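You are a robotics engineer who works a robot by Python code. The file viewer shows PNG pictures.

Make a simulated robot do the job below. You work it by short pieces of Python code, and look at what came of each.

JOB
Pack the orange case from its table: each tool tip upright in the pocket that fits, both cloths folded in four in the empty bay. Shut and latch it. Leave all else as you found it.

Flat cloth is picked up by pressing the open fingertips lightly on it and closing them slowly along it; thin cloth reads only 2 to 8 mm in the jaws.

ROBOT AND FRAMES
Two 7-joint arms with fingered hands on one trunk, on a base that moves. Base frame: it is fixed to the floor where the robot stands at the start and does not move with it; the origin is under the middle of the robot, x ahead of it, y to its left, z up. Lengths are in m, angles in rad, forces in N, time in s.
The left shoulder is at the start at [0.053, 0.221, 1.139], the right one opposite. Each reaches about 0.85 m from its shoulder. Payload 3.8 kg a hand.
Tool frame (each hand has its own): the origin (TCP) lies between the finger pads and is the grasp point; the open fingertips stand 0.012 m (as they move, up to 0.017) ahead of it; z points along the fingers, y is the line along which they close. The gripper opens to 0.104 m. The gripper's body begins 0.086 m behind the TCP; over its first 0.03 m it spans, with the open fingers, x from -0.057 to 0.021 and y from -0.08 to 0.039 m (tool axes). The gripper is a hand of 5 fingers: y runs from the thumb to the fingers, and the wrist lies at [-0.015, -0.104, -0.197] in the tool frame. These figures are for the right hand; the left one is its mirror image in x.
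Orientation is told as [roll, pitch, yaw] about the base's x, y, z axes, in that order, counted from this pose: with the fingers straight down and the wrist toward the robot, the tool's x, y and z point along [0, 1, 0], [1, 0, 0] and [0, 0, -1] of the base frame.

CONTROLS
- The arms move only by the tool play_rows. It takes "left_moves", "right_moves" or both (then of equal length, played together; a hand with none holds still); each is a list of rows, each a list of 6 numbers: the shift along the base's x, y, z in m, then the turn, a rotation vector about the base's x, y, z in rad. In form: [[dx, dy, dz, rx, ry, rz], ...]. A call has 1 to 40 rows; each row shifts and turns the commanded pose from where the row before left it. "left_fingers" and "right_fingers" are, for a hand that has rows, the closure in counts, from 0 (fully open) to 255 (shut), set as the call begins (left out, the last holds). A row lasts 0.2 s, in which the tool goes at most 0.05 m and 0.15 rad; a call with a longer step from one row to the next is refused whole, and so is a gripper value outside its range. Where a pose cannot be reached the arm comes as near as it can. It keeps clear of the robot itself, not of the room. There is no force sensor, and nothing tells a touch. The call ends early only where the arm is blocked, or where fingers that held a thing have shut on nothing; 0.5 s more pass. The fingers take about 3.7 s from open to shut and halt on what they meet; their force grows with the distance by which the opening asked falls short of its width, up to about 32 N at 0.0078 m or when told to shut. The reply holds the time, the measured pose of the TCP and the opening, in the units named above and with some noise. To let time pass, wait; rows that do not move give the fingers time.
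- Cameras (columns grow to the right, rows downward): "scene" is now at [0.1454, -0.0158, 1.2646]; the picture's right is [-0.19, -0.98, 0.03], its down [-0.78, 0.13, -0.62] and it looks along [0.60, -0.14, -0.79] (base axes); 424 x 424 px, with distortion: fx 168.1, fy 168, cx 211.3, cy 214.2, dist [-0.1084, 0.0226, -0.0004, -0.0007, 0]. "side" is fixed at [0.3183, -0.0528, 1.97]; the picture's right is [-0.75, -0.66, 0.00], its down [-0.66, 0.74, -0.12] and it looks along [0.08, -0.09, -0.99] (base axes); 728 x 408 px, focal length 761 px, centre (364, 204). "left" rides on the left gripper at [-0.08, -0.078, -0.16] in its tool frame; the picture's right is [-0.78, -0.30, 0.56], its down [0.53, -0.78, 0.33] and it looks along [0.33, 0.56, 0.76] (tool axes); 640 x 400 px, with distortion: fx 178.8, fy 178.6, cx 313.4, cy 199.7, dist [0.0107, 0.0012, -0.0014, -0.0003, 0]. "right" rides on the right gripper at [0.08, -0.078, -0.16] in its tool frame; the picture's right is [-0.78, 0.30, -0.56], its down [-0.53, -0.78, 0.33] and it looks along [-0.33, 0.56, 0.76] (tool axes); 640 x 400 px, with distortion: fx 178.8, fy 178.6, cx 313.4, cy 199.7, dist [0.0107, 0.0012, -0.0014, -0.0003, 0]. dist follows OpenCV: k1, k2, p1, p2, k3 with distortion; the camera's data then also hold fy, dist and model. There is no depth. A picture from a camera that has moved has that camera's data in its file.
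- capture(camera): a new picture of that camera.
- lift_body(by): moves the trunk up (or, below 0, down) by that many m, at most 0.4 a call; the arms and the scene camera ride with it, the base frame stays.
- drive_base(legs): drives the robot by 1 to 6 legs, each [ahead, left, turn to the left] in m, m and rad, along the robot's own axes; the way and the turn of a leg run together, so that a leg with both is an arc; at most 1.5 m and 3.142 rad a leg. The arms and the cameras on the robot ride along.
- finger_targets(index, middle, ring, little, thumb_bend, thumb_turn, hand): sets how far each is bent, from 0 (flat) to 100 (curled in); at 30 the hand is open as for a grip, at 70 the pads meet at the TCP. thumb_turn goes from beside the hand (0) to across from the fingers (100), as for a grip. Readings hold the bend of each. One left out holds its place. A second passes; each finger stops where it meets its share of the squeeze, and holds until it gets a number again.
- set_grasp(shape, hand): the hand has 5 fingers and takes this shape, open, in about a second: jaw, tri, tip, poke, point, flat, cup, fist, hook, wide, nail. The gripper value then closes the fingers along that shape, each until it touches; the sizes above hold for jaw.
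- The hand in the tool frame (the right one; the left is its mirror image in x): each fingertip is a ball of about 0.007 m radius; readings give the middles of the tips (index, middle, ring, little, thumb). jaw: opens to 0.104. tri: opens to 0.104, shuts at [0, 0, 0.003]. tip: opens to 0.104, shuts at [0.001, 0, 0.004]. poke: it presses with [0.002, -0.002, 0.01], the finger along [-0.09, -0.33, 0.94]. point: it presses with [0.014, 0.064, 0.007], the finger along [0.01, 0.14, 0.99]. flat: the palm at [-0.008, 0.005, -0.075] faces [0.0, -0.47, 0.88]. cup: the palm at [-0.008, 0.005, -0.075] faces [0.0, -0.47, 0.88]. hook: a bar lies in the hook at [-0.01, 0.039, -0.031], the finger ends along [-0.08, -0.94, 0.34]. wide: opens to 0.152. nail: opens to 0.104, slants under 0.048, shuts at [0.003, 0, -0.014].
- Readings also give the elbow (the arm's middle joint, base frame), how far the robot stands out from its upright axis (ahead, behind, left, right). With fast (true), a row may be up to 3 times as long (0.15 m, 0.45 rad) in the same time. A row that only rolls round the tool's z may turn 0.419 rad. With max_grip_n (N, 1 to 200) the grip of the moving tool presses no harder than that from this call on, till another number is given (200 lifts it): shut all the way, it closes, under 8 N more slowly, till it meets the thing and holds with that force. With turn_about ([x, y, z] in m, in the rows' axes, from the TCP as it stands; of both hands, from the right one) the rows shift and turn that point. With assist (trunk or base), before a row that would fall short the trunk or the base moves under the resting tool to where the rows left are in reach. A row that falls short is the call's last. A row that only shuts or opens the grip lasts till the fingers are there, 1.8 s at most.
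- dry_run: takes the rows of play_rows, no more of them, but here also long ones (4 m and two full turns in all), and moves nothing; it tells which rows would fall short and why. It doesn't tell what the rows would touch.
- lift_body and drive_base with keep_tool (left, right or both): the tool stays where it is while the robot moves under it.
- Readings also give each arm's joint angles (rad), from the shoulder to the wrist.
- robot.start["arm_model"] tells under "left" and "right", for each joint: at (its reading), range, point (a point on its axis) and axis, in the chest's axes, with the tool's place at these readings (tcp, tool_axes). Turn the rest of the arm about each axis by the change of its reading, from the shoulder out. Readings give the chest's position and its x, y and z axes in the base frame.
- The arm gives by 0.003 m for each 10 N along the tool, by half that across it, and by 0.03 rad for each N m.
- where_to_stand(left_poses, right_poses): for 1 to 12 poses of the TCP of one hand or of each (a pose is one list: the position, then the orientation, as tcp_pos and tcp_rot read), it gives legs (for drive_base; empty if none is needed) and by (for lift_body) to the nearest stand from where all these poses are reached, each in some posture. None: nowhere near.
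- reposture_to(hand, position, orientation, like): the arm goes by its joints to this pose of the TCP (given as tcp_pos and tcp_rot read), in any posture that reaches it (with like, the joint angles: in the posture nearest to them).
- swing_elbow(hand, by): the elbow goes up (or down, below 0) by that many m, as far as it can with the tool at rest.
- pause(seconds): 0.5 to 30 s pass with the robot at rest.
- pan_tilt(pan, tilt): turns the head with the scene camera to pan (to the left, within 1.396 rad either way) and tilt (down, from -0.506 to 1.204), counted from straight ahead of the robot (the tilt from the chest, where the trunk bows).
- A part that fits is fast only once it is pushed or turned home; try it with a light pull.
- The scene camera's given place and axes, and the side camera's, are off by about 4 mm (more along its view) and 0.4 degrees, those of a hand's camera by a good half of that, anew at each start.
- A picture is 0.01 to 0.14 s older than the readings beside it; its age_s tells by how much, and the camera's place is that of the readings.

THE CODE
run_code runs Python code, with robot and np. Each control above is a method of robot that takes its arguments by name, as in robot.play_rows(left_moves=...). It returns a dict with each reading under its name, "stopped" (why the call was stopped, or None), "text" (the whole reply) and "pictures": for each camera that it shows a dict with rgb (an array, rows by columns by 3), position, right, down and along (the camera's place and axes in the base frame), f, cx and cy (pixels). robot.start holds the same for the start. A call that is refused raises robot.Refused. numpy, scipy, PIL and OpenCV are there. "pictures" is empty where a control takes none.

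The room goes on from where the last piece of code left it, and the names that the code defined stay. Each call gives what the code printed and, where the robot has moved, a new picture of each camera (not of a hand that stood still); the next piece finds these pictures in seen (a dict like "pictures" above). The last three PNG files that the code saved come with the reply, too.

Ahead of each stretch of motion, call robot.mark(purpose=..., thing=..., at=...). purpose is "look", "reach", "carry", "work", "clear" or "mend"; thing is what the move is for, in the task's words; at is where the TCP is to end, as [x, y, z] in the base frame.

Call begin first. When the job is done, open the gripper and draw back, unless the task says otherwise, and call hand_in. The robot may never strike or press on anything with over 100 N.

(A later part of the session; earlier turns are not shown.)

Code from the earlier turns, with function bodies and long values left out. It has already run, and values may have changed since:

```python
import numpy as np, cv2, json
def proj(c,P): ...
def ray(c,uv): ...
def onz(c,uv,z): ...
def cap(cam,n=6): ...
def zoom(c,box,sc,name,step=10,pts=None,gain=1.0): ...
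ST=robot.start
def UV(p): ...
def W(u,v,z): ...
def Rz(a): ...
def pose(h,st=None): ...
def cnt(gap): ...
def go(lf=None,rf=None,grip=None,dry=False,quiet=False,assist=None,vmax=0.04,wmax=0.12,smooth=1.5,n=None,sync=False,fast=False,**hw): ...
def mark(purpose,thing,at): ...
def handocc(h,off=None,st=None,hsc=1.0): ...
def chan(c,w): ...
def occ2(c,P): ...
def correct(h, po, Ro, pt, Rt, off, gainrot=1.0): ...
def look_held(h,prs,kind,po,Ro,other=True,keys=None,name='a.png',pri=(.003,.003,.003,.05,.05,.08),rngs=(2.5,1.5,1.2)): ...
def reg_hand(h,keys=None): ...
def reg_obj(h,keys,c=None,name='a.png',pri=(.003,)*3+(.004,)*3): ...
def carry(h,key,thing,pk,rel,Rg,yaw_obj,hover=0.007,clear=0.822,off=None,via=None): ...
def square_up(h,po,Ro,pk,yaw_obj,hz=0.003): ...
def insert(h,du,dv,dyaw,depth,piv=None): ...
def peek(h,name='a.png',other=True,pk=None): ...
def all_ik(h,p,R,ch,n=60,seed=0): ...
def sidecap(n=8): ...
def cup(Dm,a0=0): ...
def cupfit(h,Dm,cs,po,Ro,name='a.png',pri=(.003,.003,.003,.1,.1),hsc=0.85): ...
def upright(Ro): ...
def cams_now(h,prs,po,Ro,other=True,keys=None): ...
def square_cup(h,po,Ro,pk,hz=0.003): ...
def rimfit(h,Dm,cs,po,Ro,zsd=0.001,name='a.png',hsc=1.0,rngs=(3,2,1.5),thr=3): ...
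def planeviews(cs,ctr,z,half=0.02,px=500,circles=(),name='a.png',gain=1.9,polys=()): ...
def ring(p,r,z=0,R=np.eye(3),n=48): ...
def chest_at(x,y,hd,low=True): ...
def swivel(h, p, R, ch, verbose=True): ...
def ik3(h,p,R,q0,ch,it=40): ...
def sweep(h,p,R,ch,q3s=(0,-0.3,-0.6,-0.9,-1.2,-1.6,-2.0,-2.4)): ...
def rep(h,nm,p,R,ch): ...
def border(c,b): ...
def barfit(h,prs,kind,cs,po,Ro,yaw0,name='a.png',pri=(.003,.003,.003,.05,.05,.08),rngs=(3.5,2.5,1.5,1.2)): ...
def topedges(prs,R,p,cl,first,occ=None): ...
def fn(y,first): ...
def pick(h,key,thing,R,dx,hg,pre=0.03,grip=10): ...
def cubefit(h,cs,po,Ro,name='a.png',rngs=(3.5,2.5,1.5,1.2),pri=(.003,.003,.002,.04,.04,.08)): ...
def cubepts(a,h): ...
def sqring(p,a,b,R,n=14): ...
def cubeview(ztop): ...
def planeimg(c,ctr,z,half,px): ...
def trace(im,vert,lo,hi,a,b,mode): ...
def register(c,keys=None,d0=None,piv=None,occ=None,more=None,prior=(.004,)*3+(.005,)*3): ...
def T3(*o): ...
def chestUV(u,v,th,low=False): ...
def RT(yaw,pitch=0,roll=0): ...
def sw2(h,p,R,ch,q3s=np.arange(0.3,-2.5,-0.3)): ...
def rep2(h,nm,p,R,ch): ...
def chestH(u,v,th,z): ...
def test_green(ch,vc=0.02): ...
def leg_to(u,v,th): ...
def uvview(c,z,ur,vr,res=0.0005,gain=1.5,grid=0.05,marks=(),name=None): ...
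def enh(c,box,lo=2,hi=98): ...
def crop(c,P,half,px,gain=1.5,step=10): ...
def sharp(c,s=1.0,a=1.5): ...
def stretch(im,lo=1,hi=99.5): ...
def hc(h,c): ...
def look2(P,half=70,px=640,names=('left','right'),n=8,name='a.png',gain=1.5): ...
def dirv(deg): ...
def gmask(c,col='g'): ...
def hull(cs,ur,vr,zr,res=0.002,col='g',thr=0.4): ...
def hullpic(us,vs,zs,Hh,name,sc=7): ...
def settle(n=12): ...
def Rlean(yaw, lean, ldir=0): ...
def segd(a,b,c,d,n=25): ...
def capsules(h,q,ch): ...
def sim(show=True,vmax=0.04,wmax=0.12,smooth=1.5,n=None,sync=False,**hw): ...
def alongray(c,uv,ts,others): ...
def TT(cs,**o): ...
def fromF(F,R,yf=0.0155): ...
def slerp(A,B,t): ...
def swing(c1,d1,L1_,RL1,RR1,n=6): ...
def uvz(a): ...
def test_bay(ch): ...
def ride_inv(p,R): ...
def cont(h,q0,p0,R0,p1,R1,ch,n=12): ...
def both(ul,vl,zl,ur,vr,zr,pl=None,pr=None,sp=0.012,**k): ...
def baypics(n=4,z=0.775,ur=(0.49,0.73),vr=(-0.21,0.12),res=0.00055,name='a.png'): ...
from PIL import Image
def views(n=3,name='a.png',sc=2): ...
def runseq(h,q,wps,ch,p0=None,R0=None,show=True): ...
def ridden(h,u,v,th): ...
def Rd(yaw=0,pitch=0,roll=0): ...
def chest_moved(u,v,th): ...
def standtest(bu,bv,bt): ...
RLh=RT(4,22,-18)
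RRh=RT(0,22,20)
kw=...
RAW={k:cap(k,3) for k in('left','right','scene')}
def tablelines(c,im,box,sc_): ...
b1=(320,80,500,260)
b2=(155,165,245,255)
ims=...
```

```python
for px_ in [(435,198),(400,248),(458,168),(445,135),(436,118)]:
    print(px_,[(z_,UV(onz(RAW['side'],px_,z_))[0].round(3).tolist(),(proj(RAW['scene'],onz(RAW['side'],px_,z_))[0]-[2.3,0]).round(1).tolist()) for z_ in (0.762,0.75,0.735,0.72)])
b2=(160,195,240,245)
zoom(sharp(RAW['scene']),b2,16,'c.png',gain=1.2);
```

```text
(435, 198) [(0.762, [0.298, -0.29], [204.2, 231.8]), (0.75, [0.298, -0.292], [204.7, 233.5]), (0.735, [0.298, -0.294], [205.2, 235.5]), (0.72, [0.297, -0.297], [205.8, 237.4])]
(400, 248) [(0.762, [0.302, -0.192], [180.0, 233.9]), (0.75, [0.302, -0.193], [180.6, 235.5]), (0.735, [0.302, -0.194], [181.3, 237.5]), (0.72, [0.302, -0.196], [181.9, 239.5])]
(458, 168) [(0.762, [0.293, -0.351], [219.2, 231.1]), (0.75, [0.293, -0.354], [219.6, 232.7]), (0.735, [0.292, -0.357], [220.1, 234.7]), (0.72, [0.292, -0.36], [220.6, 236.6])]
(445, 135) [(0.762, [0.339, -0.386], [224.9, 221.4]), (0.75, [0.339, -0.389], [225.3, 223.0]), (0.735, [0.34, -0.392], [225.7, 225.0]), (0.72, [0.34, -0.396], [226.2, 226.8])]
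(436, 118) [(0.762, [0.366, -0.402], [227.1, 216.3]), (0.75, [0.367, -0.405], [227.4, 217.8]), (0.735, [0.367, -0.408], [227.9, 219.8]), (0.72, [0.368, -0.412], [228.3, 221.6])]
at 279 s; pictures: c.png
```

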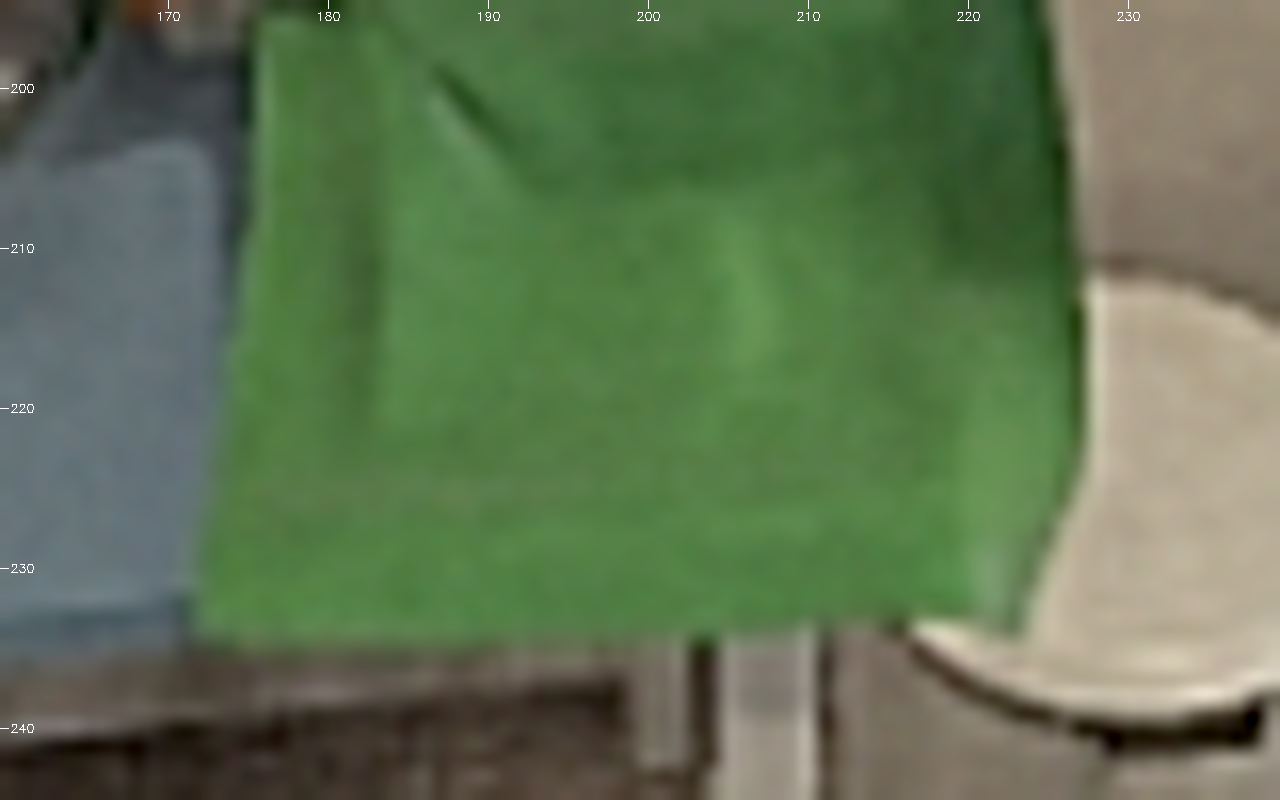

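```python
mark('work','green cloth',W(0.315,-0.288,0.79))
kw=dict(left=[(W(0.415,-0.190,0.848),RT(4,27,-18),0.016),(W(0.375,-0.189,0.827),RT(3,35,-18),0.016),(W(0.342,-0.189,0.806),RT(2,43,-17),0.014),(W(0.323,-0.189,0.792),RT(2,47,-16),0.01)],
        right=[(W(0.420,-0.386,0.856),RT(0,27,20),0.016),(W(0.372,-0.386,0.831),RT(0,35,20),0.016),(W(0.333,-0.386,0.805),RT(0,43,19),0.014),(W(0.310,-0.386,0.788),RT(0,47,18),0.01)],sync=True)
sim(**kw); go(**kw)
RAW=views(3,'a.png')
ims=[tablelines(RAW['side'],zoom(sharp(RAW['side']),b1,4,'c.png',gain=1.3),b1,4), tablelines(RAW['scene'],zoom(sharp(RAW['scene']),(155,175,245,265),8,'c.png',gain=1.3),(155,175,245,265),8)]
Image.fromarray(np.hstack(ims)).save('c.png')
```

```text
left N 15 err 0.0000 q [-0.02 -0.05 -0.34  1.58 -1.67 -0.12  1.79] elbow [-0.19 -0.03] 0.9 wrist [ 0.11 -0.13] 0.84
right N 15 err 0.0000 q [-0.13  0.31 -0.17  1.71  0.06  0.07  0.41] elbow [-0.21 -0.53] 0.91 wrist [ 0.1  -0.46] 0.84
arm-arm (0.074, 14, 'cam', 'cam') left max v 0.137 lowest over table (0.812, 11, 'left', 'palm')
left tcp [ 0.3486 -0.1366  0.793 ] uv [ 0.3229 -0.1895] rpy [-16.  -47.1  10.9] err mm [ 0.  -0.5  1. ] gap 0.0 elb [-0.1679  0.014   0.9032] v=0.040 q [0.099, 0.201, -0.595, 1.585, -1.419, -0.367, 1.81]
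right tcp [ 0.3656 -0.3326  0.7885] uv [ 0.3091 -0.3857] rpy [ 18.1 -47.    9.2] err mm [-1.   0.2  0.5] gap 0.0 elb [-0.1229 -0.5568  0.9141] v=-0.531 q [-0.138, 0.314, -0.176, 1.71, 0.075, 0.072, 0.4]
t 282.3 chest [-0.1836, -0.2566, 1.1959] base [-0.1819, -0.255, 0.189] stopped: None
at 282 s; pictures: scene, right, left, side, a.png, c.png
```

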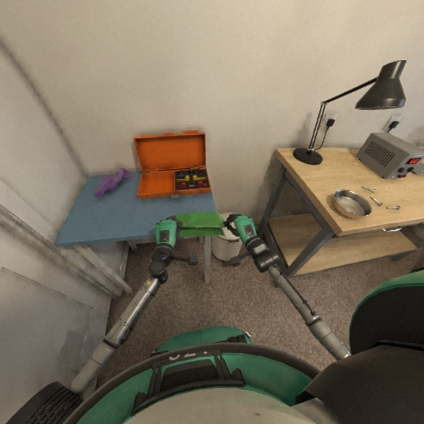

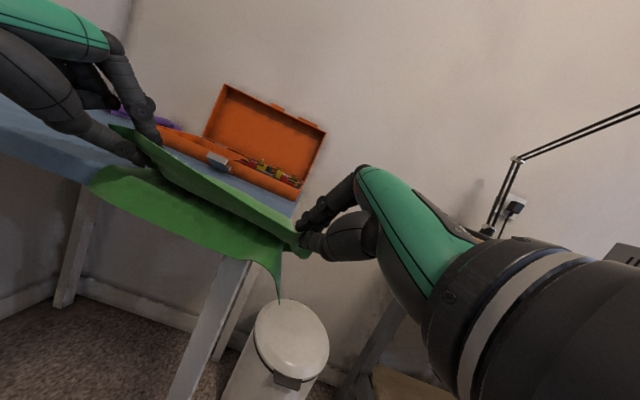

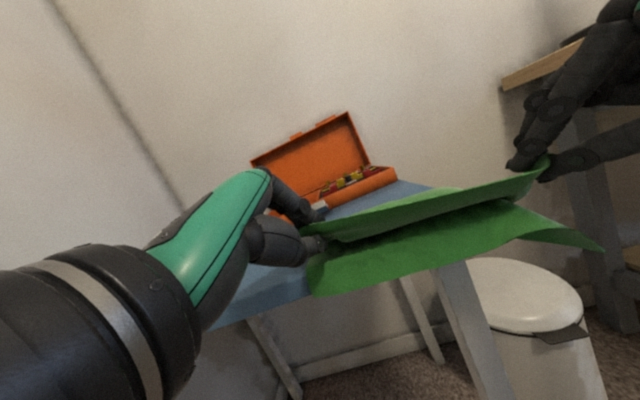

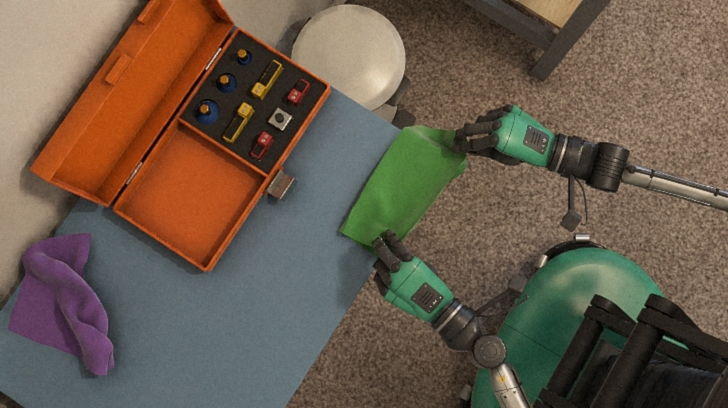

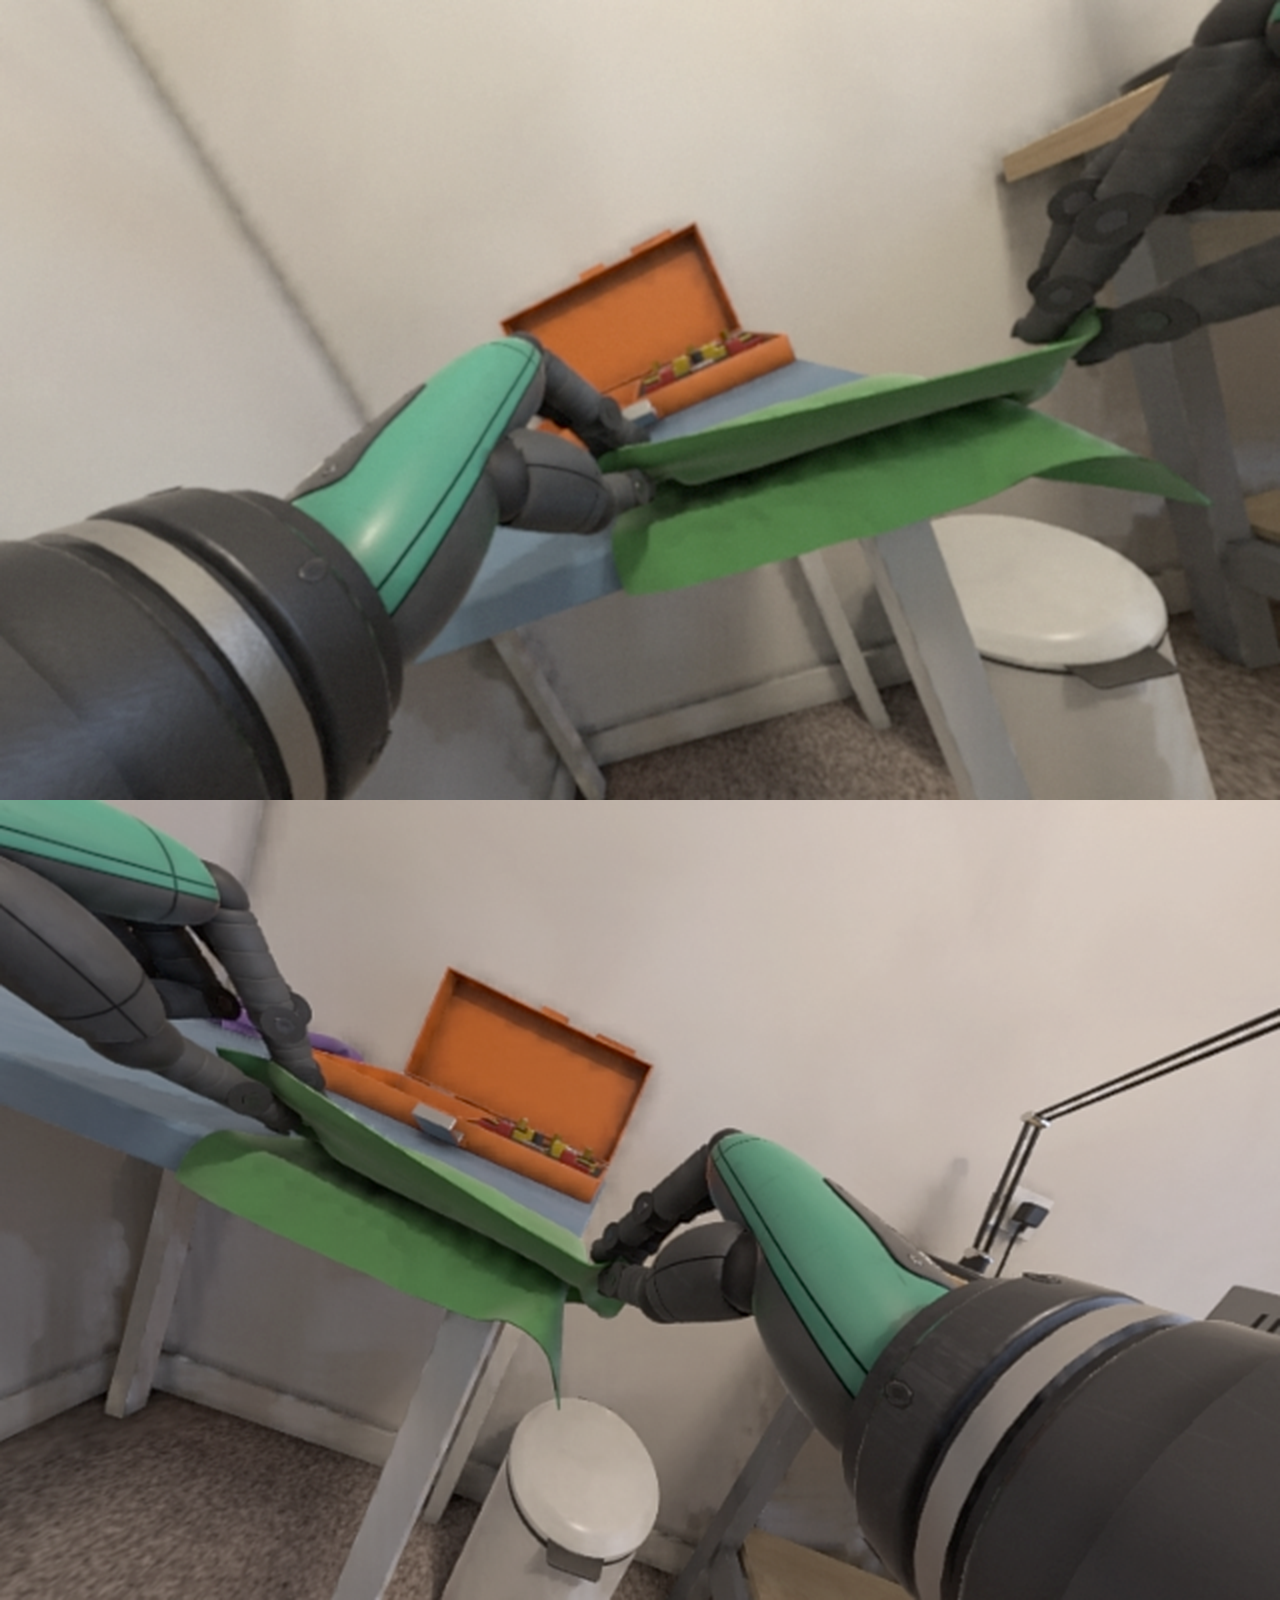

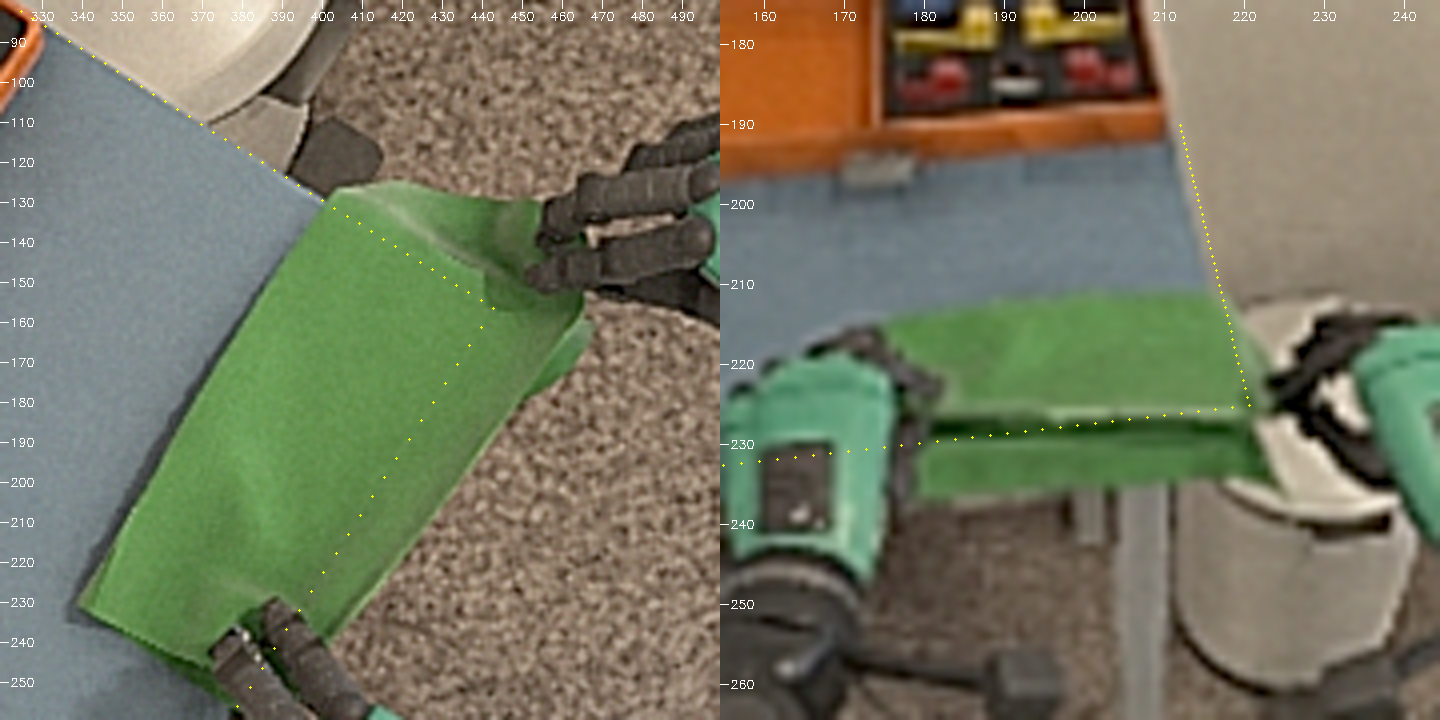

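```python
RAW={k:cap(k,4) for k in('left','right','scene')}; RAW['side']=sidecap(6)
ims=[zoom(sharp(RAW['right']),(230,200,350,320),6,'b.png',gain=1.8), zoom(sharp(RAW['left']),(490,145,610,265),6,'b.png',gain=1.8)]
ims2=[zoom(sharp(RAW['side']),(390,100,480,190),8,'b.png',gain=1.5), zoom(sharp(RAW['scene']),(200,200,245,245),16,'b.png',gain=1.5)]
Image.fromarray(np.vstack([np.hstack(ims),np.hstack(ims2)])).save('b.png')
for nm,o in [('botR',dict(left=(605,251),right=(279,305),side=(467,162),scene=(226,236.5))),('botL',dict(left=(311,294),right=(89,186))),('topL',dict(left=(299,229),right=(108,124))),('foldR',dict(right=(306,257),side=(420,125)))]:
    p=TT(RAW,**o); print(nm,UV(p).round(3),p[2].round(3))
for px_ in [(339,231),(375,167),(403,127),(402,240),(450,180)]: print(px_,UV(onz(RAW['side'],px_,0.775)).round(3))
```

```text
[ 0.2856 -0.3837] 0.712 [14.4, 2.9, 2.8, 1.7]
botR [ 0.286 -0.384] 0.712
[ 0.3151 -0.1571] 0.736 [2.1, 2.1]
botL [ 0.315 -0.157] 0.736
[ 0.2939 -0.1844] 0.812 [0.4, 0.4]
topL [ 0.294 -0.184] 0.812
[ 0.3836 -0.3986] 0.721 [6.9, 5.3]
foldR [ 0.384 -0.399] 0.721
(339, 231) [[ 0.397 -0.162]]
(375, 167) [[ 0.405 -0.279]]
(403, 127) [[ 0.402 -0.357]]
(402, 240) [[ 0.306 -0.204]]
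(450, 180) [[ 0.293 -0.326]]
at 282 s; pictures: b.png
```

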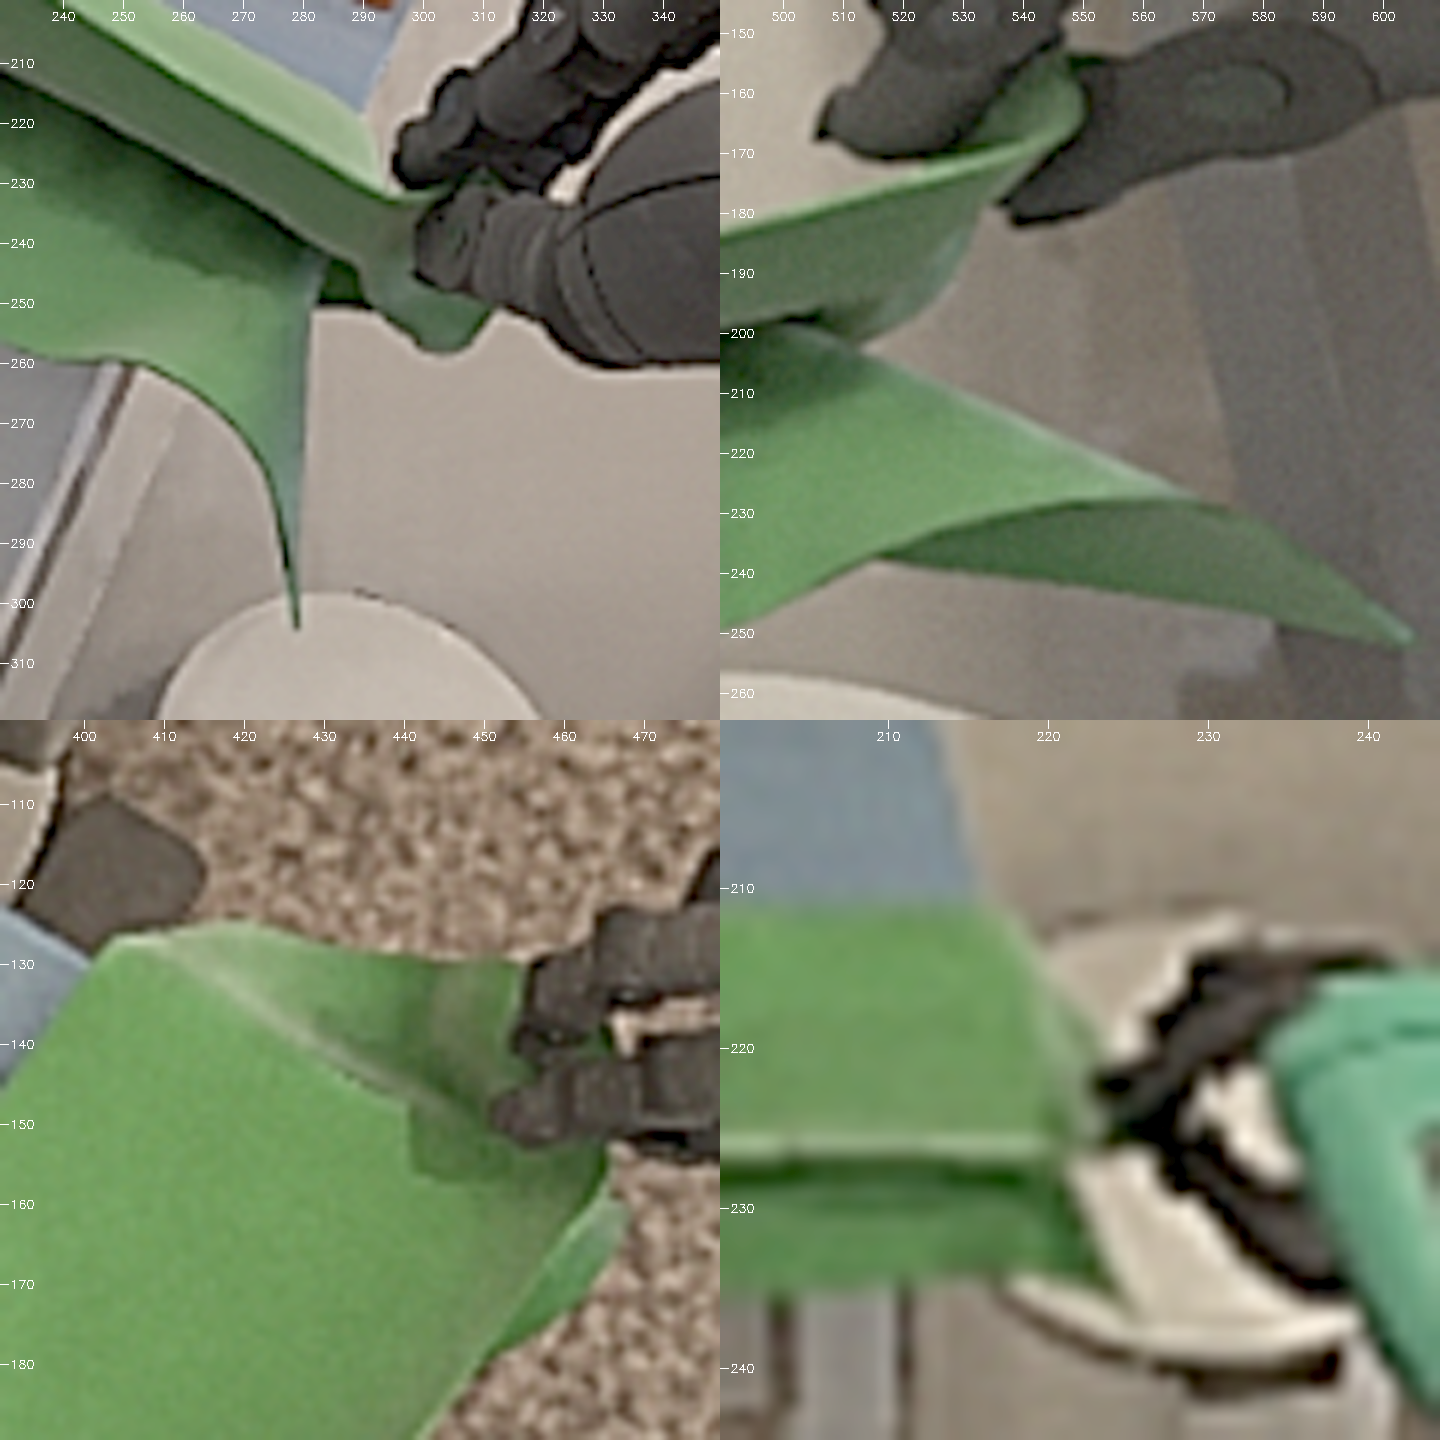

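```python
mark('clear','green cloth',W(0.25,-0.43,0.775))
go(left=[(W(0.323,-0.178,0.789),RT(2,48,-14),0.005)],right=[(W(0.308,-0.388,0.783),RT(0,48,17),0.003)],sync=True,rf=cnt(0.03),quiet=True)
print(ST['right_finger_gap'],ST['right_fingertips'])
kw=dict(left=[(W(0.322,-0.176,0.790),RT(2,48,-14),0.0008),(W(0.285,-0.165,0.782),RT(2,50,-12),0.014),(W(0.235,-0.13,0.79),RT(0,52,-8),0.025)],
        right=[(W(0.290,-0.402,0.778),RT(3,49,15),0.008),(W(0.268,-0.428,0.775),RT(12,52,10),0.014),(W(0.262,-0.455,0.77),RT(25,55,5),0.025)],sync=True)
sim(**kw); go(lf=cnt(0.035),rf=cnt(0.05),**kw)
RAW=views(3,'a.png')
ims=[tablelines(RAW['side'],zoom(sharp(RAW['side']),b1,4,'c.png',gain=1.3),b1,4), tablelines(RAW['scene'],zoom(sharp(RAW['scene']),(155,175,245,265),8,'c.png',gain=1.3),(155,175,245,265),8)]
Image.fromarray(np.hstack(ims)).save('c.png')
```

```text
0.0297 [[0.0094, 0.0216, 0.0043], [-0.0093, 0.0226, 0.0037], [-0.0255, -0.0067, -0.0558], [-0.0362, -0.0083, -0.0614], [-0.0001, -0.0239, 0.0033]]
left N 10 err 0.0000 q [-0.14  0.43 -0.64  1.82 -1.67 -0.58  2.01] elbow [-0.23  0.1 ] 0.92 wrist [ 0.02 -0.09] 0.83
right N 10 err 0.0000 q [-0.18  0.68 -0.25  1.54  0.06  0.56  0.55] elbow [-0.21 -0.62] 0.96 wrist [ 0.08 -0.58] 0.8
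arm-arm (0.08, 0, 'cam', 'cam') left max v 0.181 lowest over table (9,)
left tcp [ 0.2521 -0.0917  0.7911] uv [ 0.2347 -0.13  ] rpy [ -7.8 -51.9   8.6] err mm [-0.3 -0.1  1.1] gap 0.0354 elb [-0.2469  0.0661  0.9219] v=0.104 q [-0.145, 0.438, -0.639, 1.826, -1.665, -0.579, 2.005]
right tcp [ 0.3291 -0.4084  0.7707] uv [ 0.2612 -0.4549] rpy [  5.2 -55.   33.8] err mm [-0.9  0.   0.7] gap 0.0482 elb [-0.106  -0.6478  0.9609] v=-0.623 q [-0.183, 0.681, -0.248, 1.545, 0.061, 0.557, 0.546]
t 286.1 chest [-0.1837, -0.2567, 1.1956] base [-0.1819, -0.255, 0.189] stopped: None
at 286 s; pictures: scene, right, left, side, a.png, c.png
```

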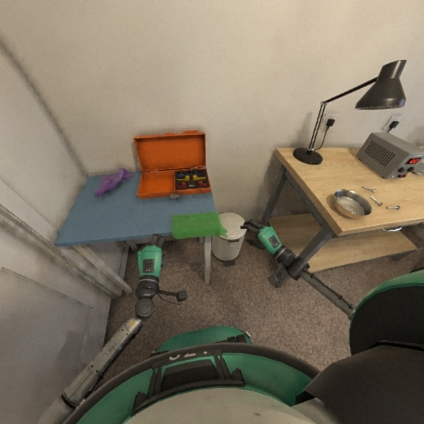

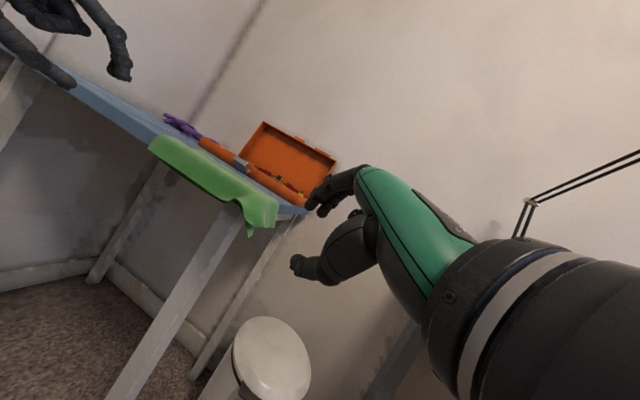

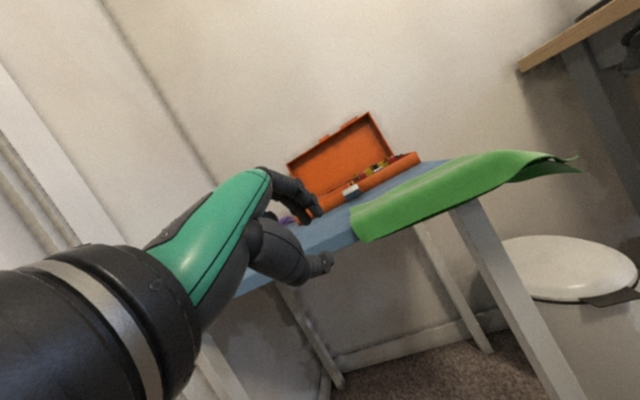

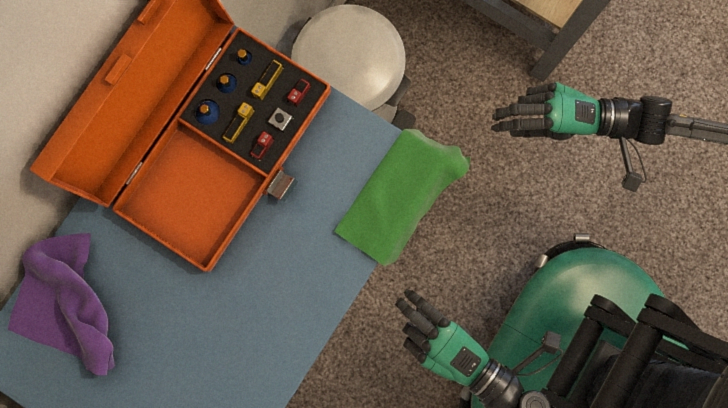

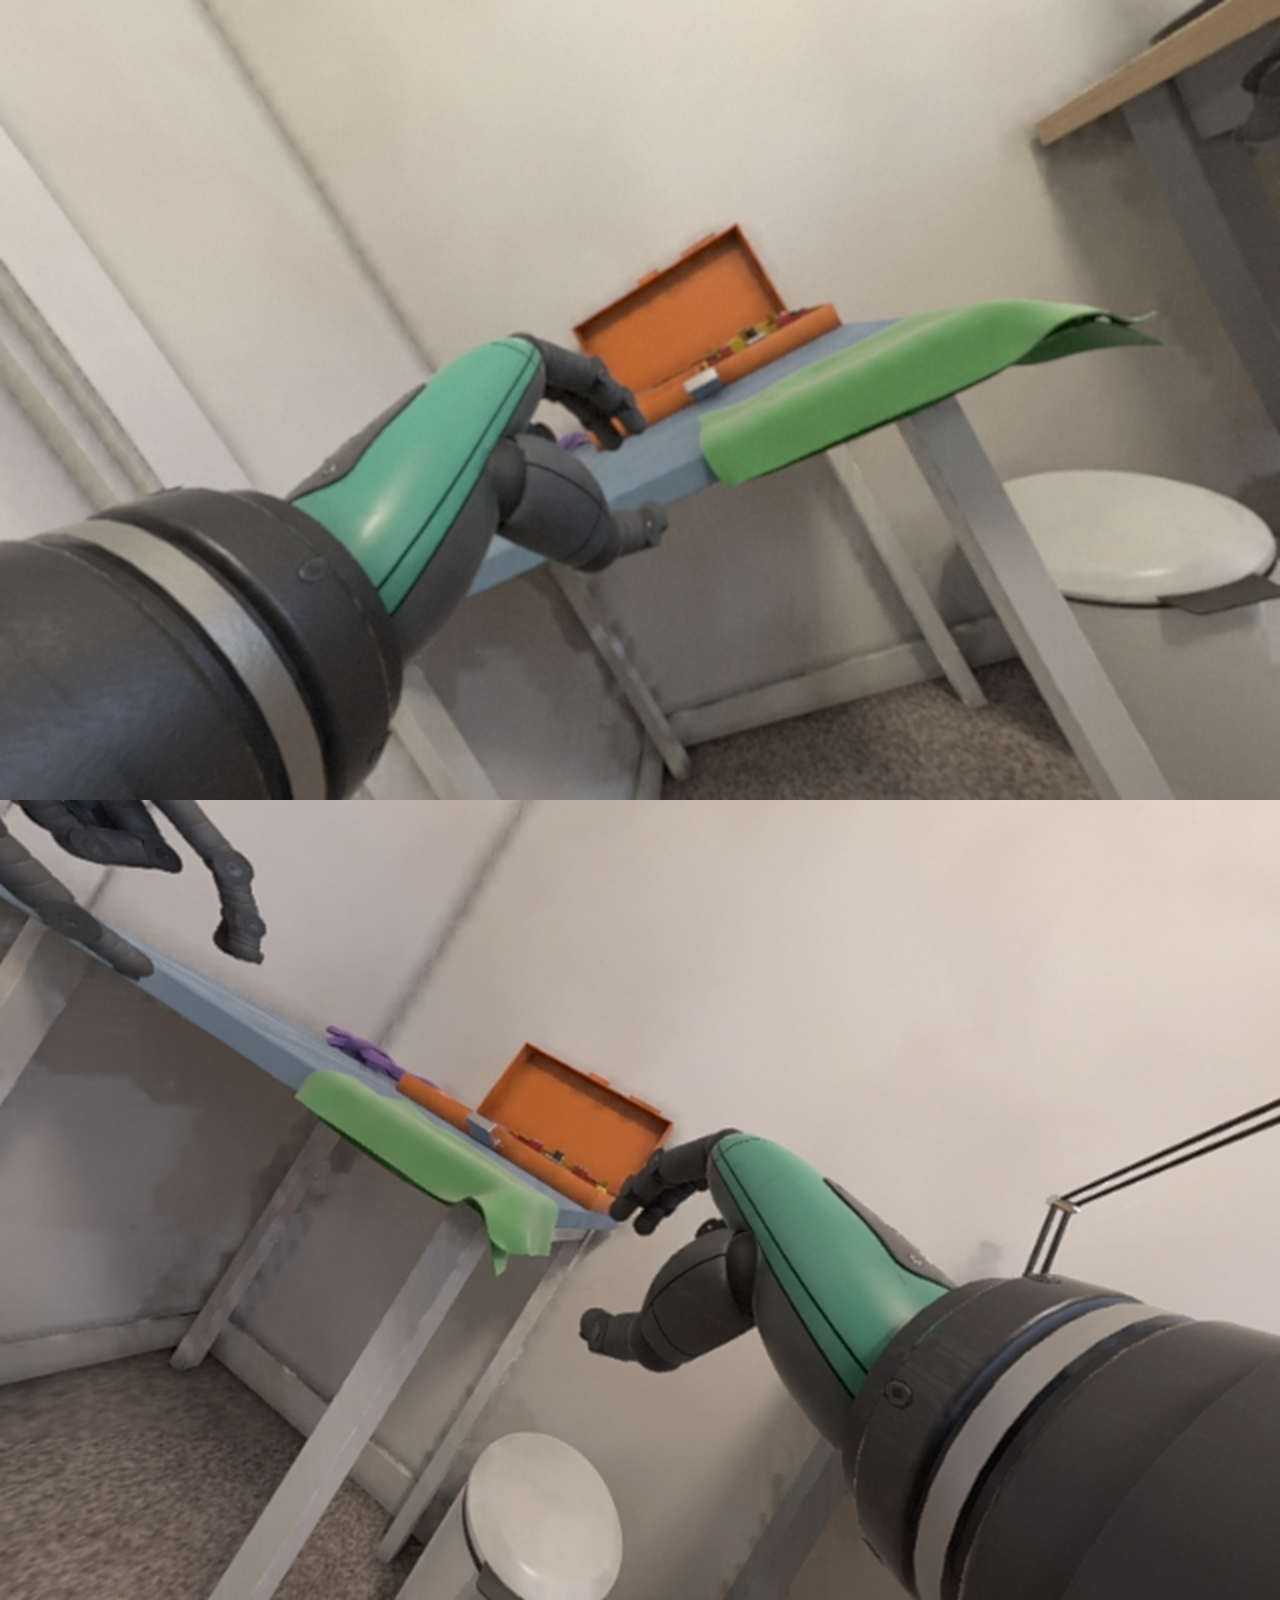

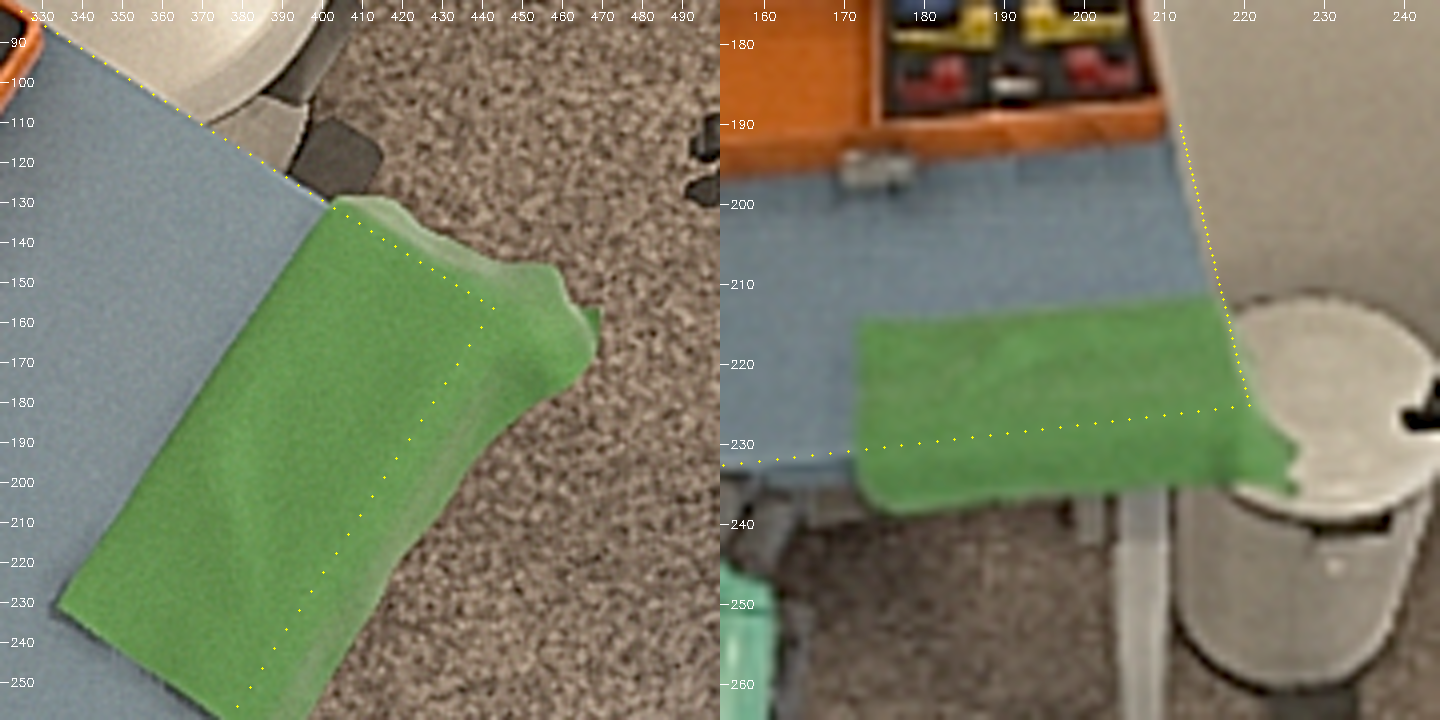

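```python
RAW={k:cap(k,5) for k in('left','right','scene')}; RAW['side']=sidecap(6)
zoom(sharp(RAW['right']),(205,180,315,260),12,'b.png',gain=1.8)
pL,RL_=pose('left')
for px_ in [(32.5,58.5),(70,84),(5,40),(117,32),(120,72)]:
    d=ray(RAW['right'],np.array(px_)); d=np.ravel(d[1] if isinstance(d,tuple) else d); o=np.array(RAW['right']['position'])
    t=((pL-o)@RL_[:,0])/(d@RL_[:,0]); print(px_,(RL_.T@(o+t*d-pL)).round(3))
print(ST['left_fingertips'])
```

```text
(32.5, 58.5) [ 0.    -0.032 -0.017]
(70, 84) [-0.    -0.021  0.007]
(5, 40) [ 0.    -0.038 -0.03 ]
(117, 32) [-0.     0.051 -0.035]
(120, 72) [0.    0.031 0.002]
[[-0.0093, 0.025, 0.004], [0.0091, 0.025, 0.0044], [0.0246, -0.0065, -0.0555], [0.0362, -0.0084, -0.062], [-0.0001, -0.0259, 0.0031]]
at 286 s; pictures: b.png
```

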